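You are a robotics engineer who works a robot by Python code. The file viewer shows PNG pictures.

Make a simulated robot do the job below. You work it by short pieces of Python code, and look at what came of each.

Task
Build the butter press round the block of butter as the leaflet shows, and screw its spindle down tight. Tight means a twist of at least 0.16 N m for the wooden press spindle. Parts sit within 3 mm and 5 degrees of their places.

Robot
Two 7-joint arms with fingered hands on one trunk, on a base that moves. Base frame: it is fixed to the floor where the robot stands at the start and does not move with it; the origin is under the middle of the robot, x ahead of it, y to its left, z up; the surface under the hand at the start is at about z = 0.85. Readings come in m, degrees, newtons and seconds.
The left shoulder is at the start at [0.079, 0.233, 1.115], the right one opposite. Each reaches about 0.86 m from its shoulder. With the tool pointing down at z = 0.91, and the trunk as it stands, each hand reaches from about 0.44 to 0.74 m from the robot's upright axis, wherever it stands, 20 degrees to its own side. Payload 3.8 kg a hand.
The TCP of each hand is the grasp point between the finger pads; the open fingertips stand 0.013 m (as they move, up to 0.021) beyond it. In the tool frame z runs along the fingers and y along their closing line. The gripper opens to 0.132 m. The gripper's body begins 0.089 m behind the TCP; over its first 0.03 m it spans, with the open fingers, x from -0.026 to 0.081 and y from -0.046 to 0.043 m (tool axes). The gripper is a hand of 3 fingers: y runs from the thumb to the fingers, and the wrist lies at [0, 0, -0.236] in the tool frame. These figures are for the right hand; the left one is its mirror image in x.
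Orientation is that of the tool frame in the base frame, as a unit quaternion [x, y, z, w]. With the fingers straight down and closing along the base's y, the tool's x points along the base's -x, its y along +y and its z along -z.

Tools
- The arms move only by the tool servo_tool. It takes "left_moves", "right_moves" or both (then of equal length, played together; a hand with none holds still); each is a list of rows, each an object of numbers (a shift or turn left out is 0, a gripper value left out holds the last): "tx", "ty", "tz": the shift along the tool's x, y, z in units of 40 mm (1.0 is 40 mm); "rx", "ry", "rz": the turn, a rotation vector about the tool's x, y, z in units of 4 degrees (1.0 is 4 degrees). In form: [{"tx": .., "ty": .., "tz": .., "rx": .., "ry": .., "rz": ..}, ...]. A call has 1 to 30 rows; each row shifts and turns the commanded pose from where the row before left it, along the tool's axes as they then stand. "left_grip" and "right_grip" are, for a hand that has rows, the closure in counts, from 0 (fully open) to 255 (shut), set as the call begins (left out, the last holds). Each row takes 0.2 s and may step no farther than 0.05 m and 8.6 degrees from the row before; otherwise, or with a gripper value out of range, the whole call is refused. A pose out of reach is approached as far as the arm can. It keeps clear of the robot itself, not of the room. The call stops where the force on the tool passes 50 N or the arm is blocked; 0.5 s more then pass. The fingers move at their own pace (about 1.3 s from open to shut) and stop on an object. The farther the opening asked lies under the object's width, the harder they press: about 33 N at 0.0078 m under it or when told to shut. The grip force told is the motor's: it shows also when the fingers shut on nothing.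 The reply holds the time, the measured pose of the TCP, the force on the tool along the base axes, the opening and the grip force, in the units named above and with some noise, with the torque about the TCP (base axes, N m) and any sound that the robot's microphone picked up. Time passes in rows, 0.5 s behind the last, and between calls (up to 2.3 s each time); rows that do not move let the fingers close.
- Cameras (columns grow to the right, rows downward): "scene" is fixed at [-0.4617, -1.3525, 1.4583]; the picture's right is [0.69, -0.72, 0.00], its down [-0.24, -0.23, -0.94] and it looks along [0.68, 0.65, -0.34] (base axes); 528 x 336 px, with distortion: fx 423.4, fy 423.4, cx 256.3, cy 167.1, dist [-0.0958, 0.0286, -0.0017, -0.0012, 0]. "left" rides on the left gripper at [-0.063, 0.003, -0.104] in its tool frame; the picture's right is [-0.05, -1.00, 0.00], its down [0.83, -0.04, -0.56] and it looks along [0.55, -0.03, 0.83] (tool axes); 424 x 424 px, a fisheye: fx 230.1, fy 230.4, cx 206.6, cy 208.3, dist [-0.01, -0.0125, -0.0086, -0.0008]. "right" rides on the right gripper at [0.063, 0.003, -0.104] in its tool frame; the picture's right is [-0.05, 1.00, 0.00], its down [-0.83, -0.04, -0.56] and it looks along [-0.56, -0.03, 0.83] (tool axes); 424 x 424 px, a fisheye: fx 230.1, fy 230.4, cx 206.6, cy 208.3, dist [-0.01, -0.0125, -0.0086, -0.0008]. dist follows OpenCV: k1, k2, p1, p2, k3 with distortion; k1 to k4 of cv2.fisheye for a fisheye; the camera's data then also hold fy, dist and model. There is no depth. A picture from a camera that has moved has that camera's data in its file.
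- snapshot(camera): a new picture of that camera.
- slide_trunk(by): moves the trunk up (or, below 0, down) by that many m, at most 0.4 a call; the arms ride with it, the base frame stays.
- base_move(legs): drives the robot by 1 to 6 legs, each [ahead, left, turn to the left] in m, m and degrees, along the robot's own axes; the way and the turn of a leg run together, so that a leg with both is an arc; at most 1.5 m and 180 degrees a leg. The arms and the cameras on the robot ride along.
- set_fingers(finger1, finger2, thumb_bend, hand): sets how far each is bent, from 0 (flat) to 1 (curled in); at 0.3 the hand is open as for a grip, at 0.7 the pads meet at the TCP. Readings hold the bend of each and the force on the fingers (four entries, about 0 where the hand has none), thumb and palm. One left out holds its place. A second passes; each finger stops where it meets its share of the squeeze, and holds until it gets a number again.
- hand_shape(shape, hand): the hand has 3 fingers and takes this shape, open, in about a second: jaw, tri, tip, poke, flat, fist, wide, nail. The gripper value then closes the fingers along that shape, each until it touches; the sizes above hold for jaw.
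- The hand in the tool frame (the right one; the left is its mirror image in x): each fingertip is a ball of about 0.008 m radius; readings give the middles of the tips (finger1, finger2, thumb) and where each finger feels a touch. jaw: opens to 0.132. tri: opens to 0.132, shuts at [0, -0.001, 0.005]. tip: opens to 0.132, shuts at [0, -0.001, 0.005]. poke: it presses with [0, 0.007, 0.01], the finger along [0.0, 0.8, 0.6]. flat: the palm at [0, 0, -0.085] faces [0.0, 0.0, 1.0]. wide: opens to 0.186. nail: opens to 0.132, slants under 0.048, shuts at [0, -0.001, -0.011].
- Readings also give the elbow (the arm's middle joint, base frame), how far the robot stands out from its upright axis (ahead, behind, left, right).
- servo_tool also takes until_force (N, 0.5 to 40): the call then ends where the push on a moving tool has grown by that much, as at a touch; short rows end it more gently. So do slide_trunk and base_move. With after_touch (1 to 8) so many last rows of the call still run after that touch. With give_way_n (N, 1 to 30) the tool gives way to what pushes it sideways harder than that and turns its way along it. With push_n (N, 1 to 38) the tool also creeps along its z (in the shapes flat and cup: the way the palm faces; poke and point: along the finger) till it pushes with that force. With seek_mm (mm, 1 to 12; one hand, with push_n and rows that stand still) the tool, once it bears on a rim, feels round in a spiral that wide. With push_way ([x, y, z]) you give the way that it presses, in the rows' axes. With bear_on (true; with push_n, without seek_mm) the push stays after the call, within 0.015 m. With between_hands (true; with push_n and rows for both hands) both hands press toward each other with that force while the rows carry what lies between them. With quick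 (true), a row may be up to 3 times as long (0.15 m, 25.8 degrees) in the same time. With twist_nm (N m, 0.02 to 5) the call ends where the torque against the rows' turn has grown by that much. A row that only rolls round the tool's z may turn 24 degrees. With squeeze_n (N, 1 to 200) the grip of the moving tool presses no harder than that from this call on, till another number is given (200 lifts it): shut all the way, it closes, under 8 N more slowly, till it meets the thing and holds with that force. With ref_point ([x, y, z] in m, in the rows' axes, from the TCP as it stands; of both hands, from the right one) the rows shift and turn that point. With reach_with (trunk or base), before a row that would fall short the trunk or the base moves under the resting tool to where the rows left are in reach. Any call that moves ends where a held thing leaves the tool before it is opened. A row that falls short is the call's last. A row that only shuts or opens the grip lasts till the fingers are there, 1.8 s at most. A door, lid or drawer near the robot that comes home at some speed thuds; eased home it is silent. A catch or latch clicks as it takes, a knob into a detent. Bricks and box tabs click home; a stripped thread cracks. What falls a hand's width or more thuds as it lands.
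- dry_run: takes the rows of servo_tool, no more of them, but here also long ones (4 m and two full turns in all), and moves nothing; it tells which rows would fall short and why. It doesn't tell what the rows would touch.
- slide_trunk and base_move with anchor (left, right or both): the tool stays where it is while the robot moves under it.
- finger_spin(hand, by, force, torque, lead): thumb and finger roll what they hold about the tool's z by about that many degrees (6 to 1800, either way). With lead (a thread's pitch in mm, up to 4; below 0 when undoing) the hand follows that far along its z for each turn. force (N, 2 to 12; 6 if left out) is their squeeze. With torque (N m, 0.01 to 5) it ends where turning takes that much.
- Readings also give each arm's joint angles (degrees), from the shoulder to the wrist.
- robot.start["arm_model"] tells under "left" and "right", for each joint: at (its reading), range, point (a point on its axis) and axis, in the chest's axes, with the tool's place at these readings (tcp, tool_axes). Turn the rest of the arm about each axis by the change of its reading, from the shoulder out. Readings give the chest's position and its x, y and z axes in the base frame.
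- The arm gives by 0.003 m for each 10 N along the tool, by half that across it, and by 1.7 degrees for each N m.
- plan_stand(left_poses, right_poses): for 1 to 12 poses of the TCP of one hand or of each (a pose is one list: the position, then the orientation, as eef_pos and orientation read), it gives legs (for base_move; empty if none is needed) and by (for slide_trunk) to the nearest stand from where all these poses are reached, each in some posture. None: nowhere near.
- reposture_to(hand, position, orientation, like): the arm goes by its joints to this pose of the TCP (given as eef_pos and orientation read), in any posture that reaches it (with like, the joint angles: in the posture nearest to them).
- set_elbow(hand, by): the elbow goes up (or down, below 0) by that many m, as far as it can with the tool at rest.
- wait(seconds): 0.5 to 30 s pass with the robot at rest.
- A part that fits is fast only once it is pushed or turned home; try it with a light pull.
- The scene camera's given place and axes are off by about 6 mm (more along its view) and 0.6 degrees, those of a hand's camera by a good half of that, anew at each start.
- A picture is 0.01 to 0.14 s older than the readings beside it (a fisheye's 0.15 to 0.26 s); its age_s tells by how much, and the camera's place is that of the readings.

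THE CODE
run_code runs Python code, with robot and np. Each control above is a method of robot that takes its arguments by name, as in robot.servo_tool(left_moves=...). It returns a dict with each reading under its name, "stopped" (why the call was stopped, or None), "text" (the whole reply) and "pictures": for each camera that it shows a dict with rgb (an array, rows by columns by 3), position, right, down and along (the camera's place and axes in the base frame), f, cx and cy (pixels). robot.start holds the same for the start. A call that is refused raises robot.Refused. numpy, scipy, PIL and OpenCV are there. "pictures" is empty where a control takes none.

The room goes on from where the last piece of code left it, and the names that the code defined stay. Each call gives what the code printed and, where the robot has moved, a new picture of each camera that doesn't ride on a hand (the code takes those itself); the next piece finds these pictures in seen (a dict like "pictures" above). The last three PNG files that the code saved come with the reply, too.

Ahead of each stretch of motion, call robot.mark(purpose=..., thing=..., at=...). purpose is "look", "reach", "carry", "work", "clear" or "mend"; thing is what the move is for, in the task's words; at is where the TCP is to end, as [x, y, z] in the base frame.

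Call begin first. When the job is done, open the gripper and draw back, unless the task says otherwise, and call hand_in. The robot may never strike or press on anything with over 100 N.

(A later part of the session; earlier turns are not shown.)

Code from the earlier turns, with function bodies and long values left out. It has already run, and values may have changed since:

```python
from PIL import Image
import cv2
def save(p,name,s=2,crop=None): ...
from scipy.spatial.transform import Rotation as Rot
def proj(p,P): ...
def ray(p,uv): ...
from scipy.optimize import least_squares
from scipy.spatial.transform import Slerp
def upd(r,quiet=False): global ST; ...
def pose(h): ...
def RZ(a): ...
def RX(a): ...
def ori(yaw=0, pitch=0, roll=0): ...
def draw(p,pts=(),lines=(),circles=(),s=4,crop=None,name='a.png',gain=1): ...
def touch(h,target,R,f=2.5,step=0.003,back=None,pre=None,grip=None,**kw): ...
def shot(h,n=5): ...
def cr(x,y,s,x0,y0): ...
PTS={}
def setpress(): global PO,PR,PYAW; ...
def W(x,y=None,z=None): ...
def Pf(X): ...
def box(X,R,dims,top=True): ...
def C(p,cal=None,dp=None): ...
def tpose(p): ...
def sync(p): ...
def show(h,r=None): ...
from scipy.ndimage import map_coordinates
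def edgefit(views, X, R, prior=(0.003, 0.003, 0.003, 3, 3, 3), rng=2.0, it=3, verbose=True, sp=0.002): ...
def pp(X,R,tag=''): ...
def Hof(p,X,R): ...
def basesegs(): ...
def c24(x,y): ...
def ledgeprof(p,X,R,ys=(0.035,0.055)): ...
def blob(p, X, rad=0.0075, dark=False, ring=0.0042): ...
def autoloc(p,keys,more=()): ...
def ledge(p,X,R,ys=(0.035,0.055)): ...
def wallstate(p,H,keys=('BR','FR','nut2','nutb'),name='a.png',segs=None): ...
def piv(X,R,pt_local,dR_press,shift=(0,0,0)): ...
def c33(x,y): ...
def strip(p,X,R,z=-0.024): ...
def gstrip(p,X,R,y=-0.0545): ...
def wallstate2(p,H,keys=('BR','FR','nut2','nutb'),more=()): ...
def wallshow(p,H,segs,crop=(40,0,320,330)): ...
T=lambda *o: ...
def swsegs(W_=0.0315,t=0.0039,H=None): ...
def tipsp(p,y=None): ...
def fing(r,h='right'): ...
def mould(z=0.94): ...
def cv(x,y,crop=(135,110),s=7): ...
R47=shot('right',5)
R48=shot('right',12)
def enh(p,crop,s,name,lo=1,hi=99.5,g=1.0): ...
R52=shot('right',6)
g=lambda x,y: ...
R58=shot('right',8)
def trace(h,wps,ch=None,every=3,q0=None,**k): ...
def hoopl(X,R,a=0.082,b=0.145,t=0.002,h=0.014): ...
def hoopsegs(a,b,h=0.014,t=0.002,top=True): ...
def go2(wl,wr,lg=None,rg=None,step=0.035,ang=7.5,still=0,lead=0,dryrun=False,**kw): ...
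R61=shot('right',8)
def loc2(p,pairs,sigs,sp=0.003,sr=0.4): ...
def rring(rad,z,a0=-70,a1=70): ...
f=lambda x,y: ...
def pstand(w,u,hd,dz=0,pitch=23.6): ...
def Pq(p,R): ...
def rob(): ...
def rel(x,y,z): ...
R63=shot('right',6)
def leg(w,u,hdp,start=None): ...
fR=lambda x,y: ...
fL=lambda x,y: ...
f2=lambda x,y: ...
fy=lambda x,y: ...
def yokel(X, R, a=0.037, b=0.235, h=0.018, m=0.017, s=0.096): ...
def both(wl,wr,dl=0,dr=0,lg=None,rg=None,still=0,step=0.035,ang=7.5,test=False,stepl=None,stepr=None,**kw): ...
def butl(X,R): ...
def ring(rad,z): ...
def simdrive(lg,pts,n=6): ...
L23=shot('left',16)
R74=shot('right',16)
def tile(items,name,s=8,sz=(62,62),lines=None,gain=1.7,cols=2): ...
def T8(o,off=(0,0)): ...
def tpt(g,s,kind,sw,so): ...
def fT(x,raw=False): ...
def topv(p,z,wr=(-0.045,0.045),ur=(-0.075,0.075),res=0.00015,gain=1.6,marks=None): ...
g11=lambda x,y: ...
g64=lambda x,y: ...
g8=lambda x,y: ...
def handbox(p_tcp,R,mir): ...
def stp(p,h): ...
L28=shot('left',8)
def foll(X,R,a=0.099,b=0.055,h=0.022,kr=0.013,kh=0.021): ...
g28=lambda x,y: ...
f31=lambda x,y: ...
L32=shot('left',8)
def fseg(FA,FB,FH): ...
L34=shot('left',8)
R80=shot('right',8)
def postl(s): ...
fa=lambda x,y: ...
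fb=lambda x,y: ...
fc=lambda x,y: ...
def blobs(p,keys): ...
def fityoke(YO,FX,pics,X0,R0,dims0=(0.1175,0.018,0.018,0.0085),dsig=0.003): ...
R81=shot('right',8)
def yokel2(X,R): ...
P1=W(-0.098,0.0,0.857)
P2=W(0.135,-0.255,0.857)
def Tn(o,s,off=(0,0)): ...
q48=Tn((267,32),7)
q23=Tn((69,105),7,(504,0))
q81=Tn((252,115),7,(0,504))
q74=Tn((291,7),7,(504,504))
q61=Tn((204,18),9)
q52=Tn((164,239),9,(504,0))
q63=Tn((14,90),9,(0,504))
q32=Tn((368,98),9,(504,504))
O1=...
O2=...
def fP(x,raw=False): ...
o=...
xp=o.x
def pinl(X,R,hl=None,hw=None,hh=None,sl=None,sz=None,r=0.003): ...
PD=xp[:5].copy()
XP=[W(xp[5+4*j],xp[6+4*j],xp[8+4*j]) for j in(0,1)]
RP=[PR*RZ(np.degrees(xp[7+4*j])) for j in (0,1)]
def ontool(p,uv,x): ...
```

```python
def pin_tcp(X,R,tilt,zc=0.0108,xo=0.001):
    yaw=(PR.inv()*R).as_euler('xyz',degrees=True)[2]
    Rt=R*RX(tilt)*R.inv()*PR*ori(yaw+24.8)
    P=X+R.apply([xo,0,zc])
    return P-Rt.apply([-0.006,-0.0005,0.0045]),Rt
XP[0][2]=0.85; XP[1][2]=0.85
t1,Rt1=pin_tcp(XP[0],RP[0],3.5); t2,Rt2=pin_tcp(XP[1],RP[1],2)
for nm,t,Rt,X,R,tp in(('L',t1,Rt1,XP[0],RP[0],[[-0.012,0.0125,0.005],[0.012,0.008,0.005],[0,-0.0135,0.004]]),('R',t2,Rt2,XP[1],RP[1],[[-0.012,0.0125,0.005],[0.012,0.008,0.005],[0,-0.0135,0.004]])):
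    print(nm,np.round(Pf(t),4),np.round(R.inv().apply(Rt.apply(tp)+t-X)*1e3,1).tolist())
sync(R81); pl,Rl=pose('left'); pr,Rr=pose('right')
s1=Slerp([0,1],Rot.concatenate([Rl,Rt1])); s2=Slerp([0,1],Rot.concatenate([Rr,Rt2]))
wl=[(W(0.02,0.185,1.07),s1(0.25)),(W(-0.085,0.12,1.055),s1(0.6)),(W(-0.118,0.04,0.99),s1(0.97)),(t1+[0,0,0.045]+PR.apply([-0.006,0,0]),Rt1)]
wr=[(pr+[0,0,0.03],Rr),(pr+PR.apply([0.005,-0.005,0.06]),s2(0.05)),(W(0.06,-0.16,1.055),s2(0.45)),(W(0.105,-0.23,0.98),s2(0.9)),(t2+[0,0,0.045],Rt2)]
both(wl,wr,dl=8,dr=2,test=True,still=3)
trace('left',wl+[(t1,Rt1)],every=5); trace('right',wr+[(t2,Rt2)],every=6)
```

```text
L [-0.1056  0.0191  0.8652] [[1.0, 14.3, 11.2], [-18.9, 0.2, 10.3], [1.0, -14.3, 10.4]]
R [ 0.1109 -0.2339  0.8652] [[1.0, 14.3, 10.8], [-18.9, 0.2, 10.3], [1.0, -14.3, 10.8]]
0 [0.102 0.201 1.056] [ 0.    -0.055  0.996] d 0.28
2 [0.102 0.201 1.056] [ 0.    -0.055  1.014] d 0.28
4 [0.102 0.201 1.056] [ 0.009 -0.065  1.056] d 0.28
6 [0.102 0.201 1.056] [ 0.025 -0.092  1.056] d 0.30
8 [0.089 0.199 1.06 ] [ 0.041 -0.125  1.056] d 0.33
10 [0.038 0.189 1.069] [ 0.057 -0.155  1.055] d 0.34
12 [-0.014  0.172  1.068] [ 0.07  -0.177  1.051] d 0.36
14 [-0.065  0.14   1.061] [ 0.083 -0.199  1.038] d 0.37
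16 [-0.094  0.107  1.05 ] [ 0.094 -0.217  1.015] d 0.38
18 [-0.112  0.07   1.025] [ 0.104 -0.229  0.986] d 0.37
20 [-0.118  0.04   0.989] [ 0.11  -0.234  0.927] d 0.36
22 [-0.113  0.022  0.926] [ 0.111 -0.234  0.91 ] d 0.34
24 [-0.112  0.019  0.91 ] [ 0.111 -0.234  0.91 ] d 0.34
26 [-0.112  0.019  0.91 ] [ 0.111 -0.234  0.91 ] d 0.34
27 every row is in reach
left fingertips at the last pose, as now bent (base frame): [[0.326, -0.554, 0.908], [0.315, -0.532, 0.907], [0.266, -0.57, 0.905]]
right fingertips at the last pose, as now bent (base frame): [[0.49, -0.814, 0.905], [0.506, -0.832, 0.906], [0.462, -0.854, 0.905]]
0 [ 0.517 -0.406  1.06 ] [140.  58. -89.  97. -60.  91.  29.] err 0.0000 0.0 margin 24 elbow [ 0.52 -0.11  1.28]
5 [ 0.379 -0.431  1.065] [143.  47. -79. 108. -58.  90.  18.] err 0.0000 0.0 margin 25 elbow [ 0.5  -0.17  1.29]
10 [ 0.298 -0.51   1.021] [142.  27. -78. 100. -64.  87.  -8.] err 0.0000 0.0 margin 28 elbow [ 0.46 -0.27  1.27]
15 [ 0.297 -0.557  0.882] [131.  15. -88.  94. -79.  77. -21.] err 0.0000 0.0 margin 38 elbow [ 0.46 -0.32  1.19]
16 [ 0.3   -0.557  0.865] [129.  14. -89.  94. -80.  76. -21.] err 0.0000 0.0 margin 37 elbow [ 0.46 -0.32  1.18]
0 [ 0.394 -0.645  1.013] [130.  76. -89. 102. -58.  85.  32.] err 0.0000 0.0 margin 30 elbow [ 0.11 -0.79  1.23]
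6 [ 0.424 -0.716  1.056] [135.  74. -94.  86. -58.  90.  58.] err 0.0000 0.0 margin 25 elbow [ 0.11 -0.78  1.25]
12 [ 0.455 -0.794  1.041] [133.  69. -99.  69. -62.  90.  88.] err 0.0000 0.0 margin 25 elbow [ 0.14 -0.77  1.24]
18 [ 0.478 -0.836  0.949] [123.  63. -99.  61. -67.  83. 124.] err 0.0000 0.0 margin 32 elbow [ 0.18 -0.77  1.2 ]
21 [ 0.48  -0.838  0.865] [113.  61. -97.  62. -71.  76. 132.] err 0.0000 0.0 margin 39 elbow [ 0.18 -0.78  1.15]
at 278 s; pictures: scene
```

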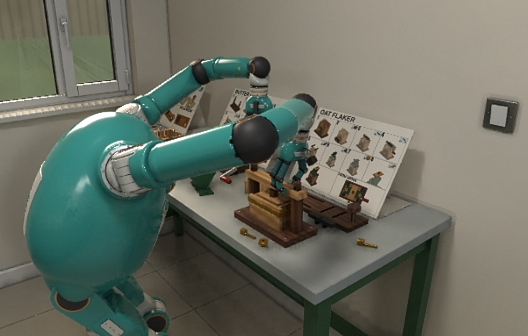

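```python
robot.mark(purpose='reach',thing='brass pins',at=[float(v) for v in t2])
r=both(wl,wr,dl=8,dr=2,lg=196,rg=160,still=3)
L36=shot('left',8); L36['name']='L36'; R82=shot('right',8); R82['name']='R82'
draw(C(L36),lines=pinl(XP[0],RP[0]),s=2.5,name='a.png',gain=1.2)
draw(C(R82),lines=pinl(XP[1],RP[1]),s=2.5,name='b.png',gain=1.2)
tile([(L36,XP[0]+RP[0].apply([0.018,0,0.007])),(R82,XP[1]+RP[1].apply([0.018,0,0.007]))],'c.png',s=6,sz=(90,100),gain=1.2,lines=pinl(XP[0],RP[0])+pinl(XP[1],RP[1]))
```

```text
left t 284.4 stop None p [ 0.2927 -0.5575  0.9118] q [0.5283 0.8485 0.017  0.026 ] F [1.0, -0.2, 0.0] M [-0.01, 0.0, 0.02] open 0.0303 gf 0.1 J [128.7, 15.2, -80.7, 93.8, -80.2, 84.5, -20.3]
right t 284.4 stop None p [ 0.4809 -0.8385  0.9058] q [0.41  0.912 0.008 0.013] F [0.2, -0.5, 0.3] M [0.02, 0.0, 0.04] open 0.0487 gf 0.0 J [121.7, 61.1, -106.0, 60.7, -64.2, 77.1, 130.1]
L36 (168, 83)
R82 (151, 143)
at 284 s; pictures: scene, a.png, b.png, c.png
```

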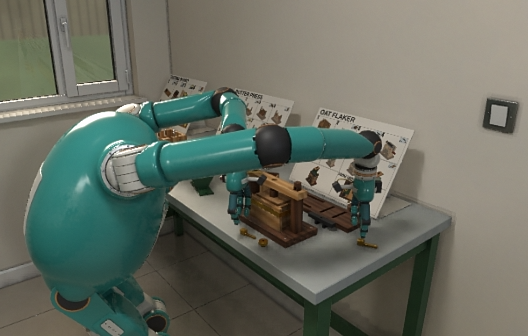

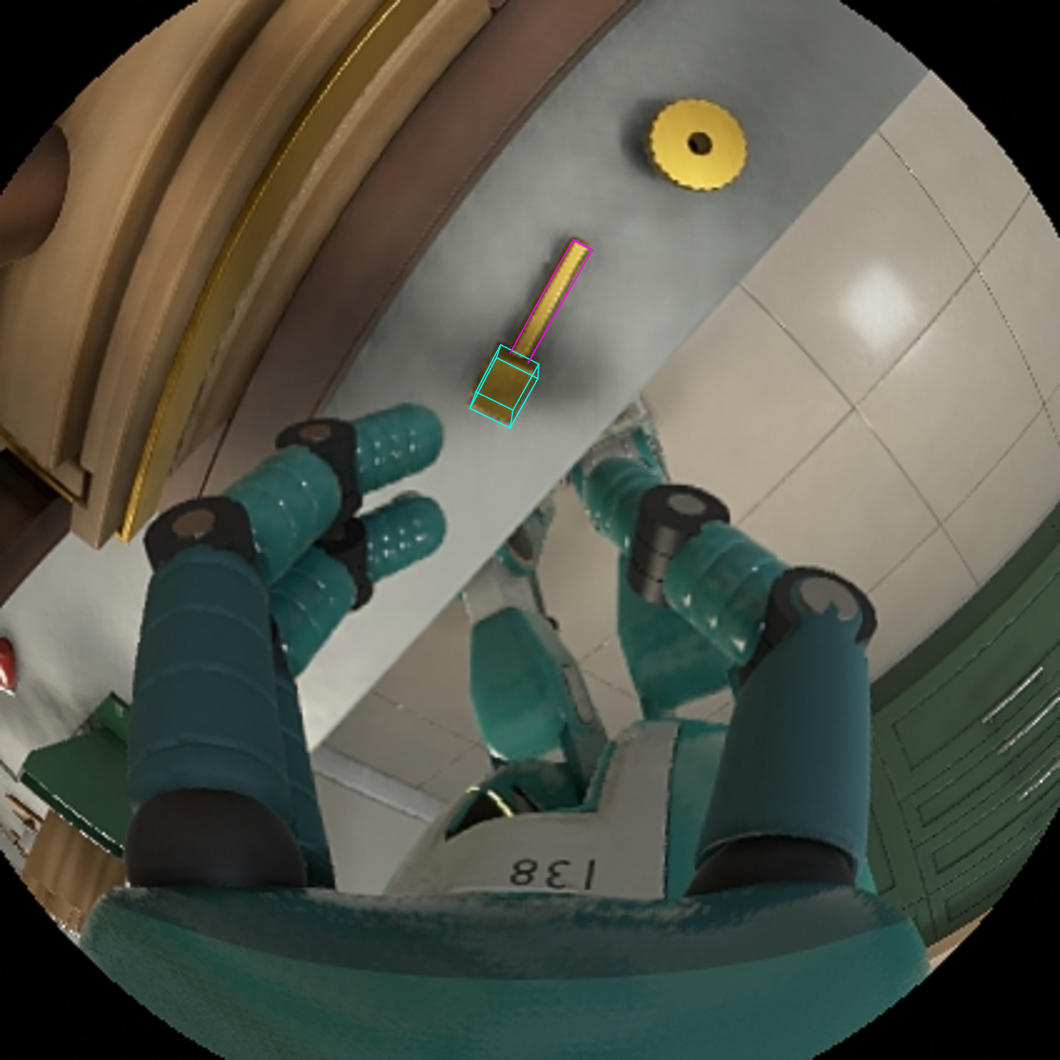

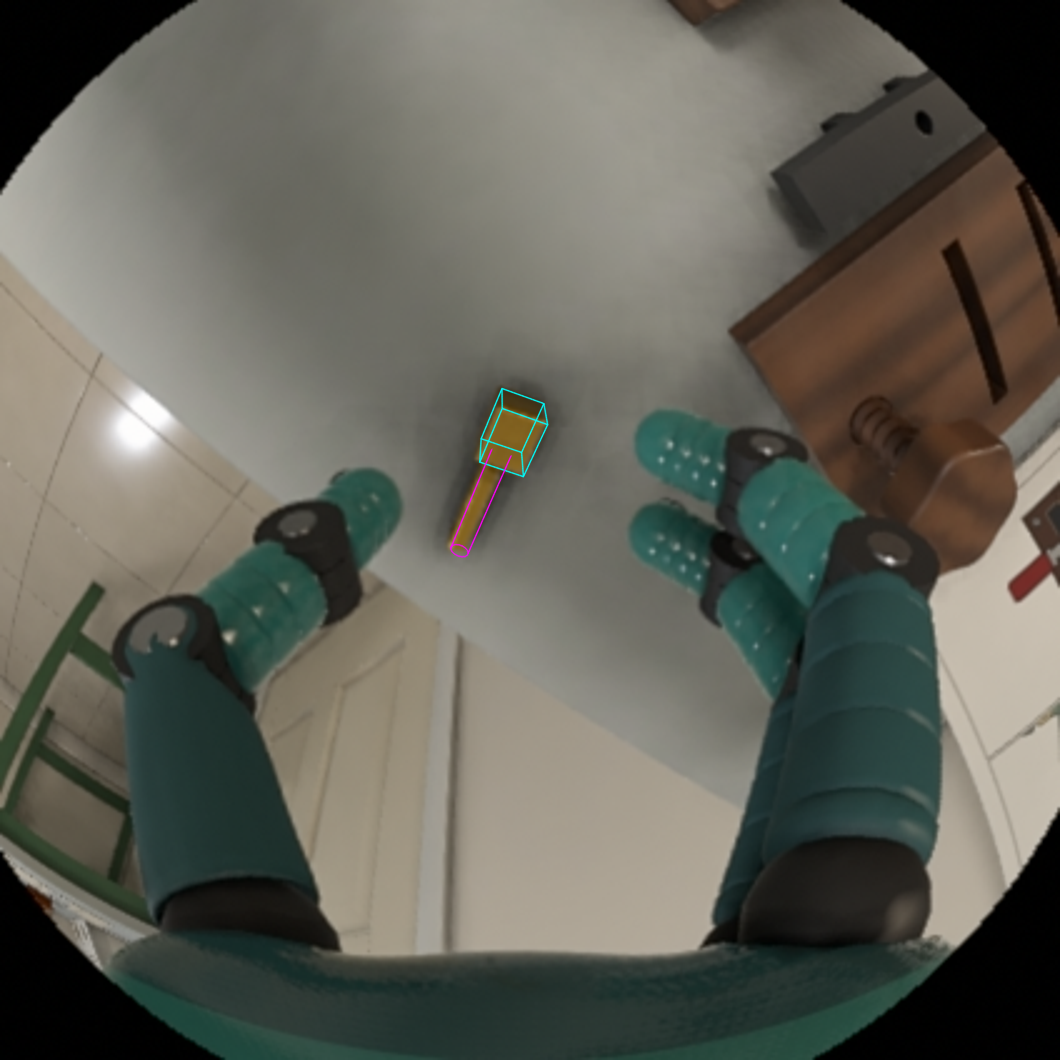

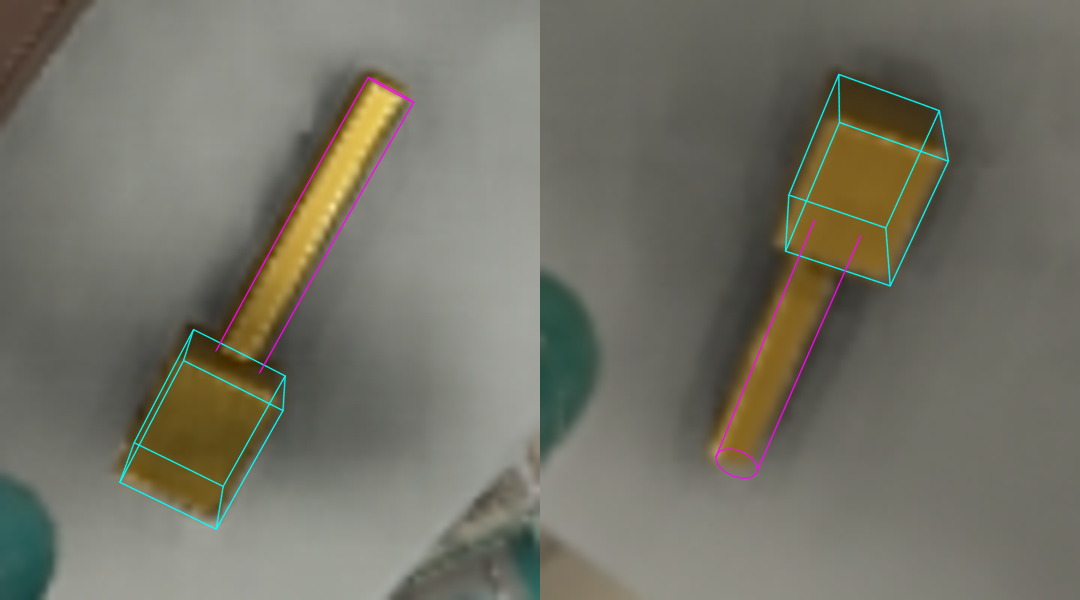

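```python
import inspect
print(PD, np.round(Pf(XP[0]),4),np.round(Pf(XP[1]),4)); print(PTS.keys())
print(np.round(Pf(t1),4),np.round(Pf(t2),4))
tile([(L36,XP[0]+RP[0].apply([0.018,0,0.005])),(R82,XP[1]+RP[1].apply([0.018,0,0.005]))],'a.png',s=5,sz=(130,130),lines=pinl(XP[0],RP[0])+pinl(XP[1],RP[1]))
Image.fromarray(np.hstack([L36['rgb'],R82['rgb']]).astype(np.uint8)).resize((1696,848)).save('b.png')
```

```text
[0.0171 0.0129 0.0145 0.0384 0.0044] [-0.1026  0.0149  0.85  ] [ 0.1149 -0.2372  0.85  ]
dict_keys(['FL', 'BL', 'FR', 'BR', 'nut', 'cl1', 'cl2', 'pc1', 'pc2', 'pc3', 'pc4', 'hop', 'hoop0', 'hoop1', 'hoop2', 'hoop3', 'fs1', 'fs2', 'ym', 'yh', 'lBL', 'lidc', 'lidd', 'T0_-1', 'T0_0', 'T0_1', 'T0_2', 'T-1_-1', 'T-1_0', 'T-1_1', 'T-2_0', 'T-2_1', 'T-1_2', 'T-1_3', 'nut2', 'bar', 'lp0', 'lp1', 'lp2', 'lp3', 'nutb', 'tp0', 'tp1', 'tp2', 'tp3', 's_nlo', 's_nli', 's_fli', 's_flo', 'cFR', 'cBR', 'bA', 'bB', 'bC', 'bD', 'yf'])
[-0.1056  0.0191  0.8652] [ 0.1109 -0.2339  0.8652]
L36 (148, 67)
R82 (131, 126)
at 284 s; pictures: a.png, b.png
```

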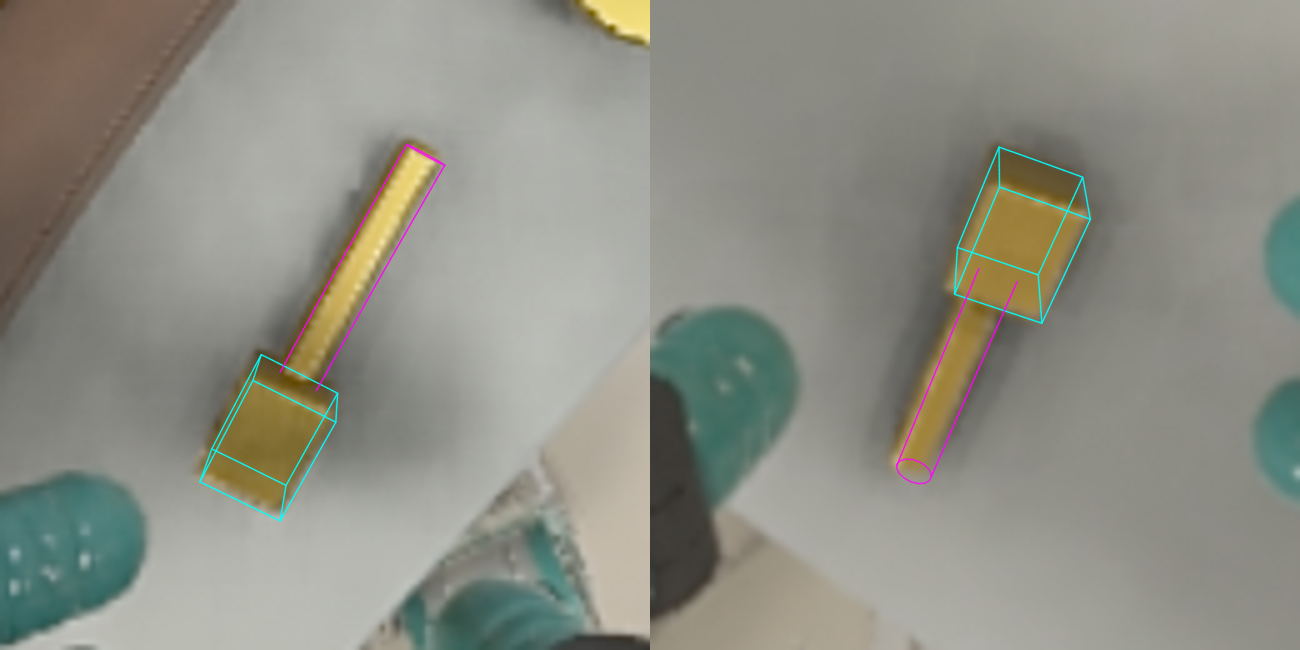

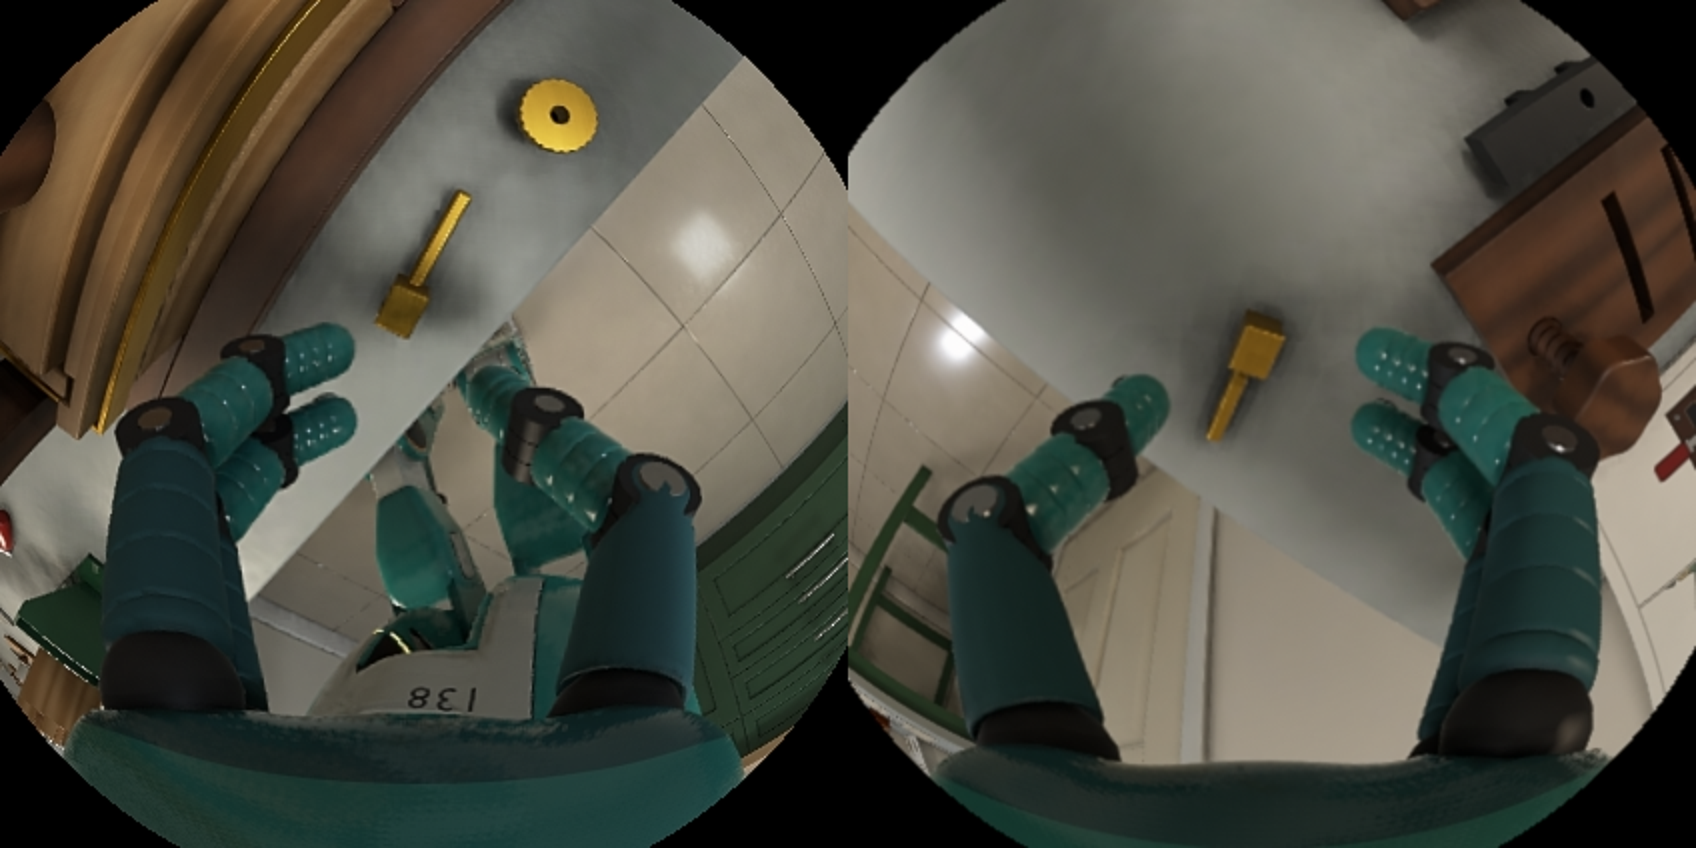

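```python
hl,hw,hh,sl,sz=PD
def pinsegs(p,X,R,top=True,near=False):
    c=C(p); cam=R.inv().apply(c['position']-X); segs=[]
    # shank silhouettes
    for s in(-1,1):
        v=cam-np.array([0.03,0,sz]); v[0]=0; v/=np.linalg.norm(v); n=np.cross([1,0,0],v)*s*0.003
        segs.append(([hl/2+0.008,n[1],sz+n[2]],[hl/2+sl-0.003,n[1],sz+n[2]]))
    if top:
        for s in(-1,1): segs.append(([-hl/2+.002,s*hw/2,hh],[hl/2-.002,s*hw/2,hh]))
        for s in(-1,1): segs.append(([s*hl/2,-hw/2+.002,hh],[s*hl/2,hw/2-.002,hh]))
    return segs
out=[]
for p,k in((L36,0),(R82,1)):
    X,R=edgefit([(p,pinsegs(p,XP[k],RP[k]))],XP[k],RP[k],prior=(0.002,0.002,0.0005,0.1,0.1,3),rng=2.5)
    print(np.round(Pf(X),4),np.round((PR.inv()*R).as_euler('xyz',degrees=True),1),np.round(RP[k].inv().apply(X-XP[k])*1e3,2)); out.append((X,R))
tile([(L36,XP[0]+RP[0].apply([0.018,0,0.005])),(R82,XP[1]+RP[1].apply([0.018,0,0.005]))],'a.png',s=6,sz=(110,110),lines=pinl(*out[0])+pinl(*out[1]))
for p in(L36,R82):
    tp,tR=tpose(p); print(np.round(Pf(tp),4),np.round(Pf(pose(p['h'])[0]),4),np.round((tR.inv()*pose(p['h'])[1]).as_rotvec(degrees=True),2), p['st'][p['h']+'_fingertips'])
```

```text
edge res {0: (14, -0.46), 1: (6, 0.97), 2: (7, -0.14), 3: (6, 0.54), 4: (5, 0.24), 5: (5, -0.05)}
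[-0.1019  0.0141  0.85  ] [ -0.    0.  -82.3] [ 0.93  0.52 -0.02]
  edge res {0: (14, -0.16), 1: (14, 0.21), 2: (7, -0.63), 3: (7, 0.39), 4: (5, 0.21), 5: (5, -0.22)}
[ 0.1137 -0.237   0.8504] [  0.   -0.  -65.2] [-0.65 -1.    0.4 ]
L36 (158, 77)
R82 (141, 136)
[-0.1118  0.0173  0.9121] [-0.1128  0.0177  0.9118] [-0.04  0.02 -0.03] [[-0.0117, 0.0229, 0.005], [0.0123, 0.0232, 0.0045], [0.0003, -0.0243, 0.0034]]
[ 0.1113 -0.2339  0.9056] [ 0.1124 -0.2347  0.9058] [ 0.05 -0.13 -0.06] [[0.0121, 0.0335, 0.0047], [-0.0127, 0.0328, 0.0062], [-0.0001, -0.0341, 0.0039]]
at 284 s; pictures: a.png
```

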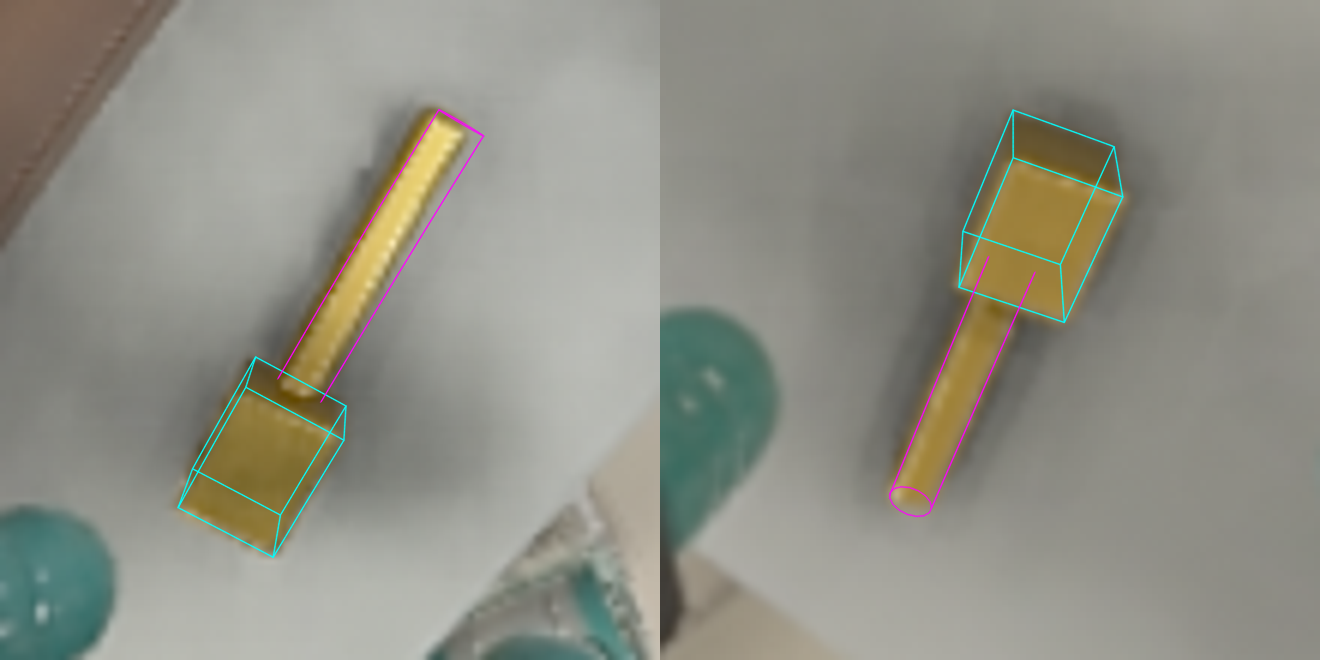

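```python
def shankpts(p,X,R,xs=None,rng=7):
    c=C(p); a=np.asarray(p['rgb'],float); m=(a[...,0]+a[...,1])/2-a[...,2]
    xs=np.linspace(hl/2+0.009,hl/2+sl-0.004,8) if xs is None else xs; o=[]
    for x in xs:
        P=X+R.apply([x,0,sz]); uv=proj(c,P); t=proj(c,P+R.apply([1e-4,0,0]))-uv; t/=np.linalg.norm(t); n=np.array([-t[1],t[0]])
        s=np.arange(-rng,rng+.01,.1); Q=uv+s[:,None,None]*n+np.array([-1,0,1])[None,:,None]*t
        pr=map_coordinates(m,[Q[...,1],Q[...,0]],order=1).mean(1); b=(pr[:5].mean()+pr[-5:].mean())/2; w=(pr-b)>(pr.max()-b)*0.4
        o.append((x,uv+n*s[w].mean(),n,s[w].mean(),w.sum()*0.1))
    return o
X,R=out[0]
sp_=shankpts(L36,X,R); print([(round(a[3],2),round(a[4],1)) for a in sp_])
print([(round(a[3],2),round(a[4],1)) for a in shankpts(R82,*out[1])])
def f(x):
    Xc=X+R.apply([0,x[0],0]); Rc=R*RZ(x[1]); c=C(L36)
    return np.r_[[(proj(c,Xc+Rc.apply([a[0],0,sz]))-a[1])@a[2]/0.3 for a in sp_],x[0]/0.0003]
x=least_squares(f,[0,0],x_scale=[.001,1]).x; print(x)
out[0]=(X+R.apply([0,x[0],0]),R*RZ(x[1]))
print(np.round(Pf(out[0][0]),4),np.round((PR.inv()*out[0][1]).as_euler('xyz',degrees=True),1))
tile([(L36,XP[0]+RP[0].apply([0.018,0,0.005])),(R82,XP[1]+RP[1].apply([0.018,0,0.005]))],'a.png',s=6,sz=(110,110),lines=pinl(*out[0])+pinl(*out[1]))
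```

```text
[(np.float64(-0.8), np.float64(7.3)), (np.float64(-0.95), np.float64(7.2)), (np.float64(-1.1), np.float64(7.1)), (np.float64(-1.3), np.float64(6.9)), (np.float64(-1.4), np.float64(6.9)), (np.float64(-1.55), np.float64(7.0)), (np.float64(-1.7), np.float64(6.9)), (np.float64(-1.9), np.float64(6.9))]
[(np.float64(0.05), np.float64(8.4)), (np.float64(0.05), np.float64(8.4)), (np.float64(0.1), np.float64(8.3)), (np.float64(0.25), np.float64(8.2)), (np.float64(0.25), np.float64(8.2)), (np.float64(0.2), np.float64(8.1)), (np.float64(0.3), np.float64(7.9)), (np.float64(0.4), np.float64(7.7))]
[0.     1.7107]
[-0.1019  0.0141  0.85  ] [ -0.    0.  -80.6]
L36 (158, 77)
R82 (141, 136)
at 284 s; pictures: a.png
```

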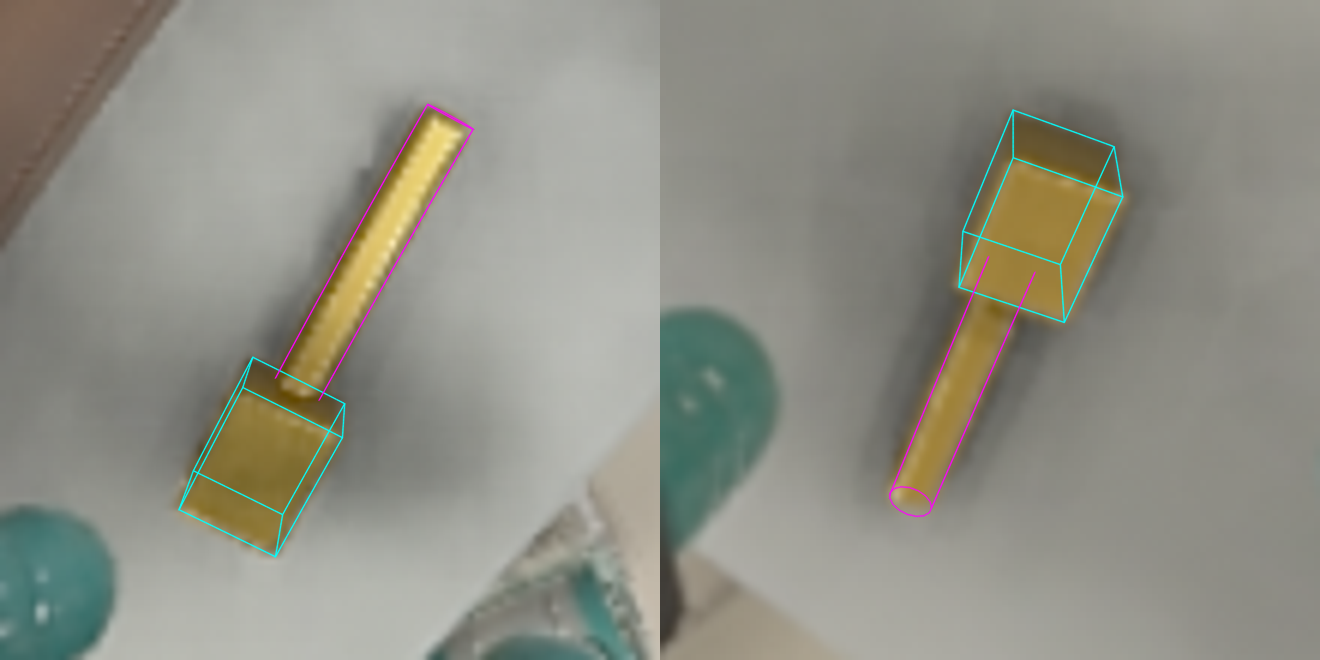

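```python
XP=[out[0][0],out[1][0]*[1,1,0]+[0,0,0.85]]; RP=[out[0][1],out[1][1]]
t1,Rt1=pin_tcp(XP[0],RP[0],3.5); t2,Rt2=pin_tcp(XP[1],RP[1],2.0)
print(np.round(Pf(t1),4),np.round(Pf(t2),4),np.round((Rt1.inv()*pose('left')[1]).as_rotvec(degrees=True),2),np.round((Rt2.inv()*pose('right')[1]).as_rotvec(degrees=True),2))
assert np.linalg.norm((Rt1.inv()*pose('left')[1]).as_rotvec(degrees=True))<2 and np.linalg.norm((Rt2.inv()*pose('right')[1]).as_rotvec(degrees=True))<2
sync(L36); sync(R82)
robot.mark(purpose='reach',thing='pins',at=[float(v) for v in t1])
r=both([(t1+[0,0,0.025],Rt1),(t1+[0,0,0.0005],Rt1)],[(t2+[0,0,0.025],Rt2),(t2+[0,0,0.0005],Rt2)],rg=197,still=3,step=0.01,until_force=6)
L37=shot('left');R83=shot('right');L37['name']='L37';R83['name']='R83'
for p,t in((L37,t1),(R83,t2)):
    print(np.round((tpose(p)[0]-t)*1e3,1))
tile([(L37,XP[0]+RP[0].apply([0.008,0,0.005])),(R83,XP[1]+RP[1].apply([0.008,0,0.005]))],'a.png',s=4,sz=(170,170),lines=pinl(XP[0],RP[0])+pinl(XP[1],RP[1]))
```

```text
[-0.1049  0.0183  0.8651] [ 0.1098 -0.2337  0.8652] [-0.05 -0.04  0.06] [ 0.37 -0.15  0.05]
left t 287.1 stop None p [ 0.3008 -0.5557  0.8643] q [0.5283 0.8485 0.015  0.026 ] F [0.1, -0.6, 2.6] M [-0.01, 0.05, -0.01] open 0.0304 gf 0.0 J [124.6, 14.5, -84.5, 94.2, -84.6, 81.1, -20.0]
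right t 287.1 stop None p [ 0.4791 -0.8367  0.8709] q [0.4091 0.9123 0.013  0.014 ] F [0.4, 0.0, -0.1] M [0.0, -0.01, 0.01] open 0.03 gf 0.1 J [118.3, 61.2, -106.0, 62.2, -64.9, 72.9, 130.5]
[0.6 2.6 0.6]
[-0.6 -0.5  5.4]
L37 (132, 83)
R83 (117, 123)
at 287 s; pictures: scene, a.png
```

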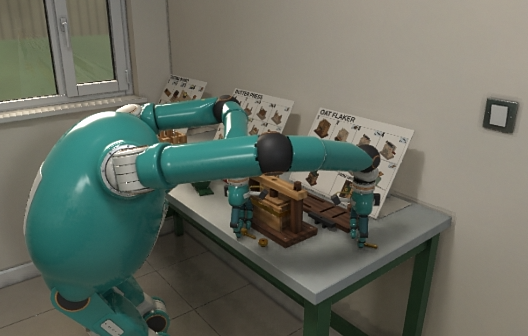

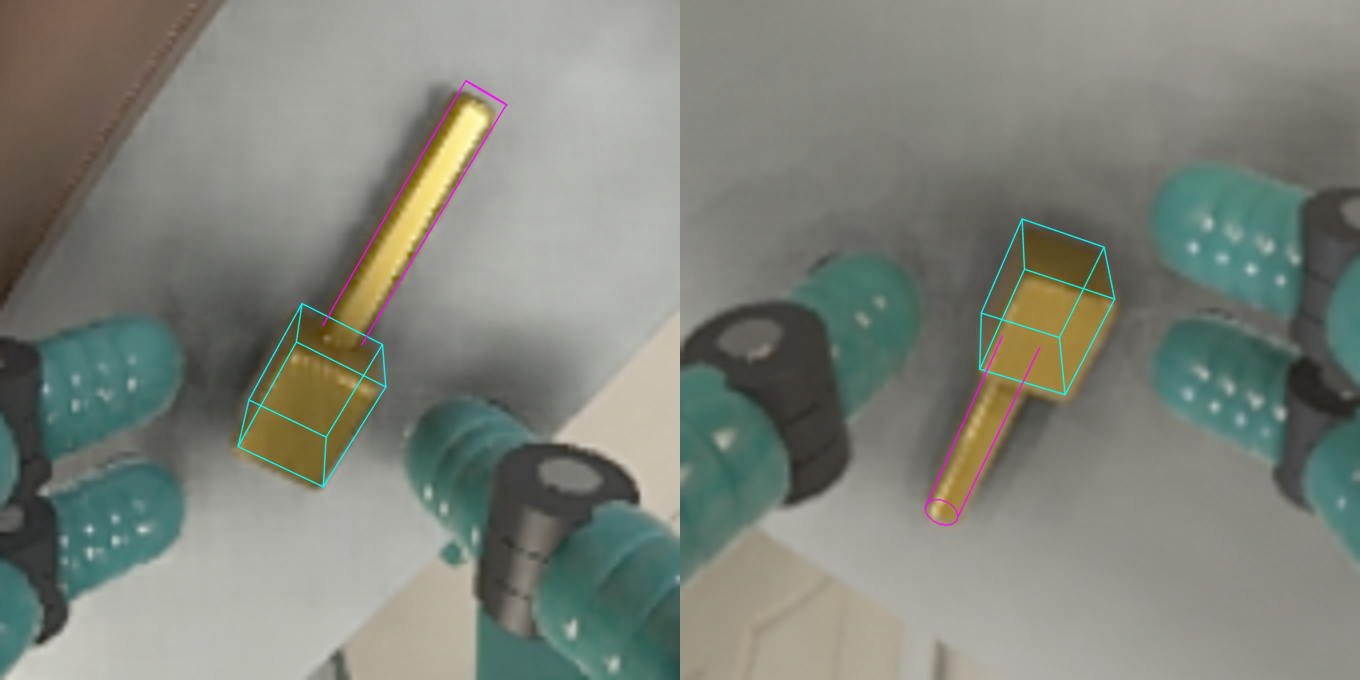

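```python
def fitpin(p,X,R,prior=(0.002,0.002,0.0005,0.1,0.1,3),rng=3):
    X,R=edgefit([(p,pinsegs(p,X,R)[2:])],X,R,prior=prior,rng=rng)
    sp_=shankpts(p,X,R,rng=9); c=C(p)
    def f(x):
        Xc=X+R.apply([0,x[0],0]); Rc=R*RZ(x[1])
        return np.r_[[(proj(c,Xc+Rc.apply([a[0],0,sz]))-a[1])@a[2]/0.3 for a in sp_],x[0]/0.0003]
    x=least_squares(f,[0,0],x_scale=[.001,1]).x
    return X+R.apply([0,x[0],0]),R*RZ(x[1])
o1=fitpin(L37,XP[0]+RP[0].apply([-0.001,0,0]),RP[0]); o2=fitpin(R83,XP[1],RP[1])
for p,o in((L37,o1),(R83,o2)):
    print(np.round(Pf(o[0]),4),np.round((PR.inv()*o[1]).as_euler('xyz',degrees=True),1))
    print(' tips in pin frame',np.round(o[1].inv().apply(tipsp(p)-o[0])*1e3,1), p['st'][p['h']+'_finger forces'])
tile([(L37,XP[0]+RP[0].apply([0.008,0,0.005])),(R83,XP[1]+RP[1].apply([0.008,0,0.005]))],'a.png',s=4,sz=(170,170),lines=pinl(*o1)+pinl(*o2))
```

```text
edge res {0: (7, -0.1), 1: (7, 0.1), 2: (5, 0.23), 3: (5, -0.16)}
  edge res {0: (7, -0.3), 1: (7, 0.36), 2: (5, -0.08), 3: (5, -0.06)}
[-0.102   0.0149  0.8503] [ -0.    0.  -80.7]
 tips in pin frame [[ -5.3  24.2  12. ]
 [-27.2  14.4  11.9]
 [  3.6 -23.7  10.7]] [0.0, 0.1, 0.0, 0.0, 2.4, 0.1]
[ 0.1138 -0.2368  0.8518] [  0.   -0.  -65.4]
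 tips in pin frame [[-24.7  12.1  14.2]
 [ -2.5  23.1  14.5]
 [  6.5 -24.3  13.9]] [0.0, 0.0, 0.0, 0.0, 0.1, 0.1]
L37 (132, 83)
R83 (117, 123)
at 287 s; pictures: a.png
```

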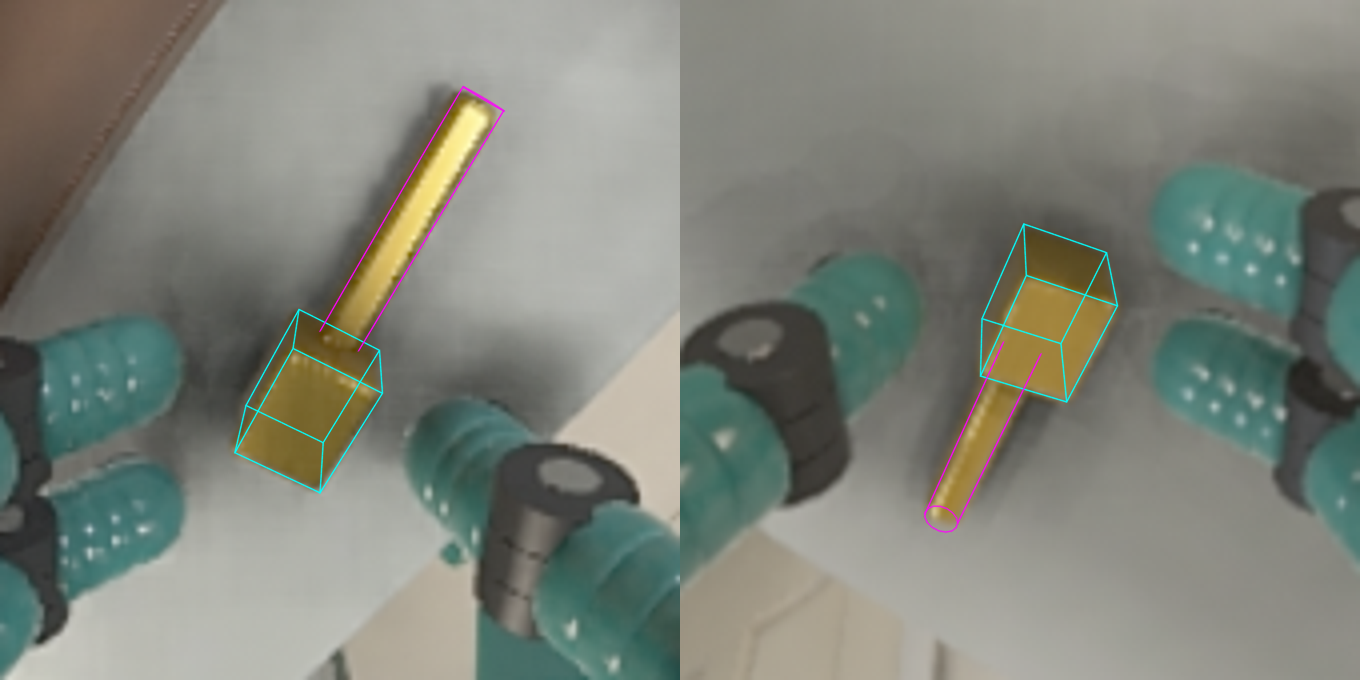

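```python
sync(R83)
p0,R0=pose('right')
r=touch('right',p0+[0,0,-0.0042],Rt2,f=2.5,step=0.0022)
r=upd(robot.servo_tool(left_moves=[{'tx':0.0}]*4,right_moves=[{'tx':0.0}]*4,left_grip=255,right_grip=255,squeeze_n=18))
for h in('left','right'): show(h,r); print(r[h+'_fingertips'],r[h+'_finger forces'])
L38=shot('left');R84=shot('right');L38['name']='L38';R84['name']='R84'
tile([(L38,XP[0]+RP[0].apply([0.008,0,0.005])),(R84,XP[1]+RP[1].apply([0.008,0,0.005]))],'a.png',s=4,sz=(170,170),lines=pinl(*o1)+pinl(*o2))
```

```text
right t 288.1 stop None p [ 0.4785 -0.8382  0.8655] q [0.4091 0.9123 0.013  0.015 ] F [0.1, -0.1, -0.3] M [-0.01, 0.01, -0.01] open 0.03 gf 0.0 J [117.8, 61.0, -106.0, 62.1, -65.0, 72.5, 130.5]
left t 290.1 stop None p [ 0.3001 -0.5536  0.8635] q [0.5298 0.8476 0.016  0.026 ] F [-0.3, -0.2, -0.4] M [0.0, 0.0, 0.0] open 0.0051 gf 17.9 J [124.6, 14.4, -84.6, 94.2, -84.7, 81.1, -20.0]
[[-0.0122, 0.0131, 0.0056], [0.012, -0.0007, 0.0019], [-0.0005, -0.01, 0.0032]] [12.2, 0.0, 0.0, 0.0, 14.0, 0.0]
right t 290.1 stop None p [ 0.4787 -0.8381  0.8655] q [0.4091 0.9123 0.013  0.015 ] F [0.6, 0.1, -0.2] M [0.03, 0.0, 0.01] open 0.0037 gf 17.9 J [117.8, 61.0, -106.0, 62.1, -65.0, 72.5, 130.5]
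[[0.0115, -0.0002, 0.0001], [-0.012, 0.015, 0.0069], [-0.0001, -0.0083, 0.0031]] [0.0, 13.1, 0.0, 0.0, 15.1, 0.0]
L38 (129, 82)
R84 (116, 126)
at 290 s; pictures: scene, a.png
```

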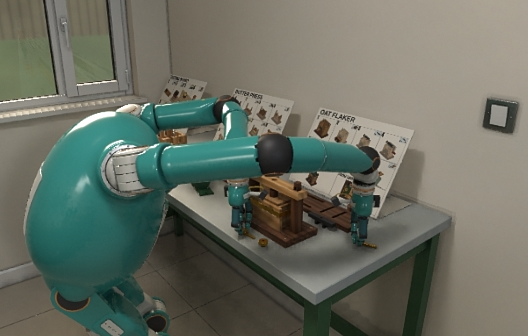

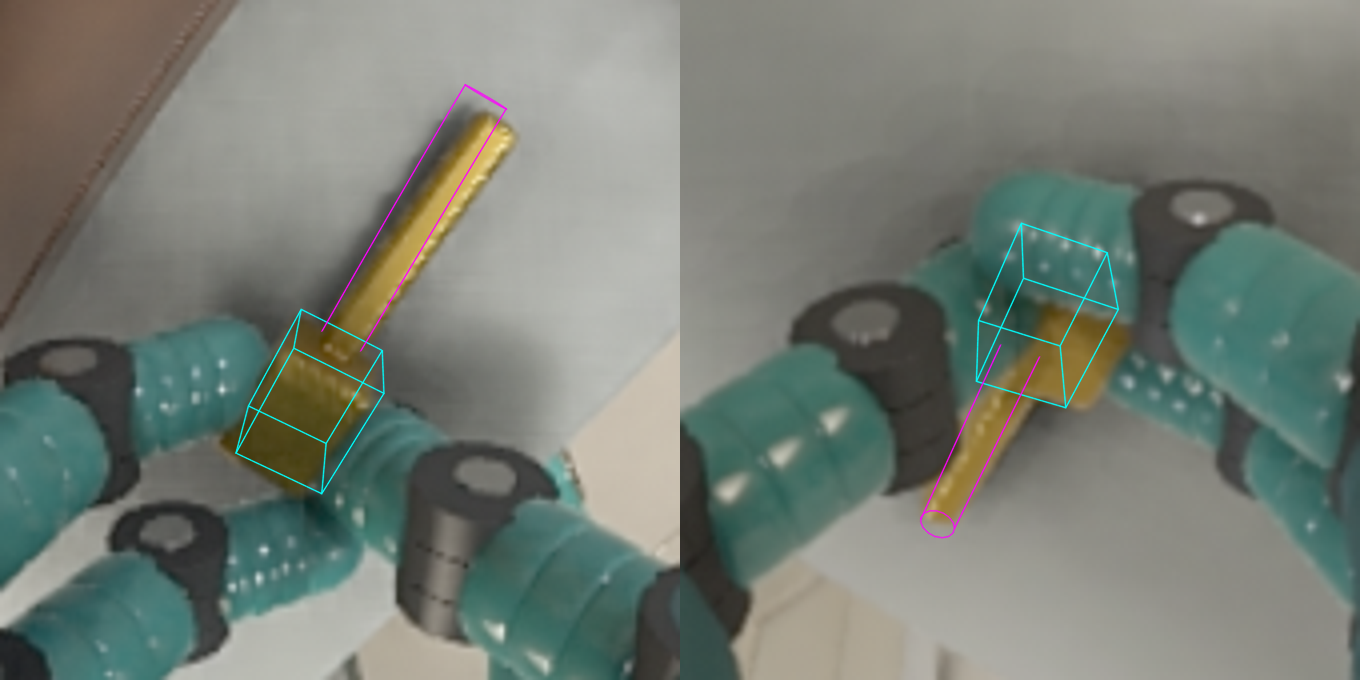

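```python
pl,Rl=pose('left'); pr,Rr=pose('right')
robot.mark(purpose='carry',thing='pins',at=[float(v) for v in pl+[0,0,0.04]])
r=both([(pl+[0,0,0.04],Rl)],[(pr+[0,0,0.04],Rr)],still=2,step=0.01)
for h in('left','right'): print(r[h+'_fingertips'],r[h+'_finger forces'])
L39=shot('left');R85=shot('right');L39['name']='L39';R85['name']='R85'
ims=[]
for a,b in((L38,L39),(R84,R85)):
    x0,y0=(129,82) if a['h']=='left' else (116,126)
    ims.append(np.hstack([cv2.resize(255*(np.clip(p['rgb'][y0:y0+170,x0:x0+170],0,255)/255.)**(1/1.6),None,fx=4,fy=4,interpolation=cv2.INTER_CUBIC) for p in(a,b)]))
Image.fromarray(np.clip(np.vstack(ims),0,255).astype(np.uint8)).save('a.png')
```

```text
left t 291.8 stop None p [ 0.3006 -0.556   0.9045] q [0.5298 0.8476 0.016  0.026 ] F [-0.2, 0.0, -0.4] M [0.01, 0.01, 0.02] open 0.0051 gf 17.9 J [127.6, 15.7, -81.2, 93.6, -81.2, 84.3, -21.1]
right t 291.8 stop None p [ 0.4784 -0.8389  0.9066] q [0.4091 0.9123 0.013  0.014 ] F [-0.4, 0.5, -0.9] M [-0.02, -0.04, 0.0] open 0.003 gf 18.1 J [121.2, 62.0, -105.1, 61.7, -64.6, 76.8, 130.3]
[[-0.0122, 0.0131, 0.0056], [0.0116, -0.0023, 0.0017], [-0.0005, -0.01, 0.0032]] [12.6, 0.0, 0.0, 0.0, 14.5, 0.1]
[[0.0115, -0.0002, 0.0001], [-0.012, 0.015, 0.0069], [-0.0001, -0.0083, 0.0031]] [0.1, 13.0, 0.1, 0.1, 14.8, 0.0]
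at 292 s; pictures: scene, a.png
```

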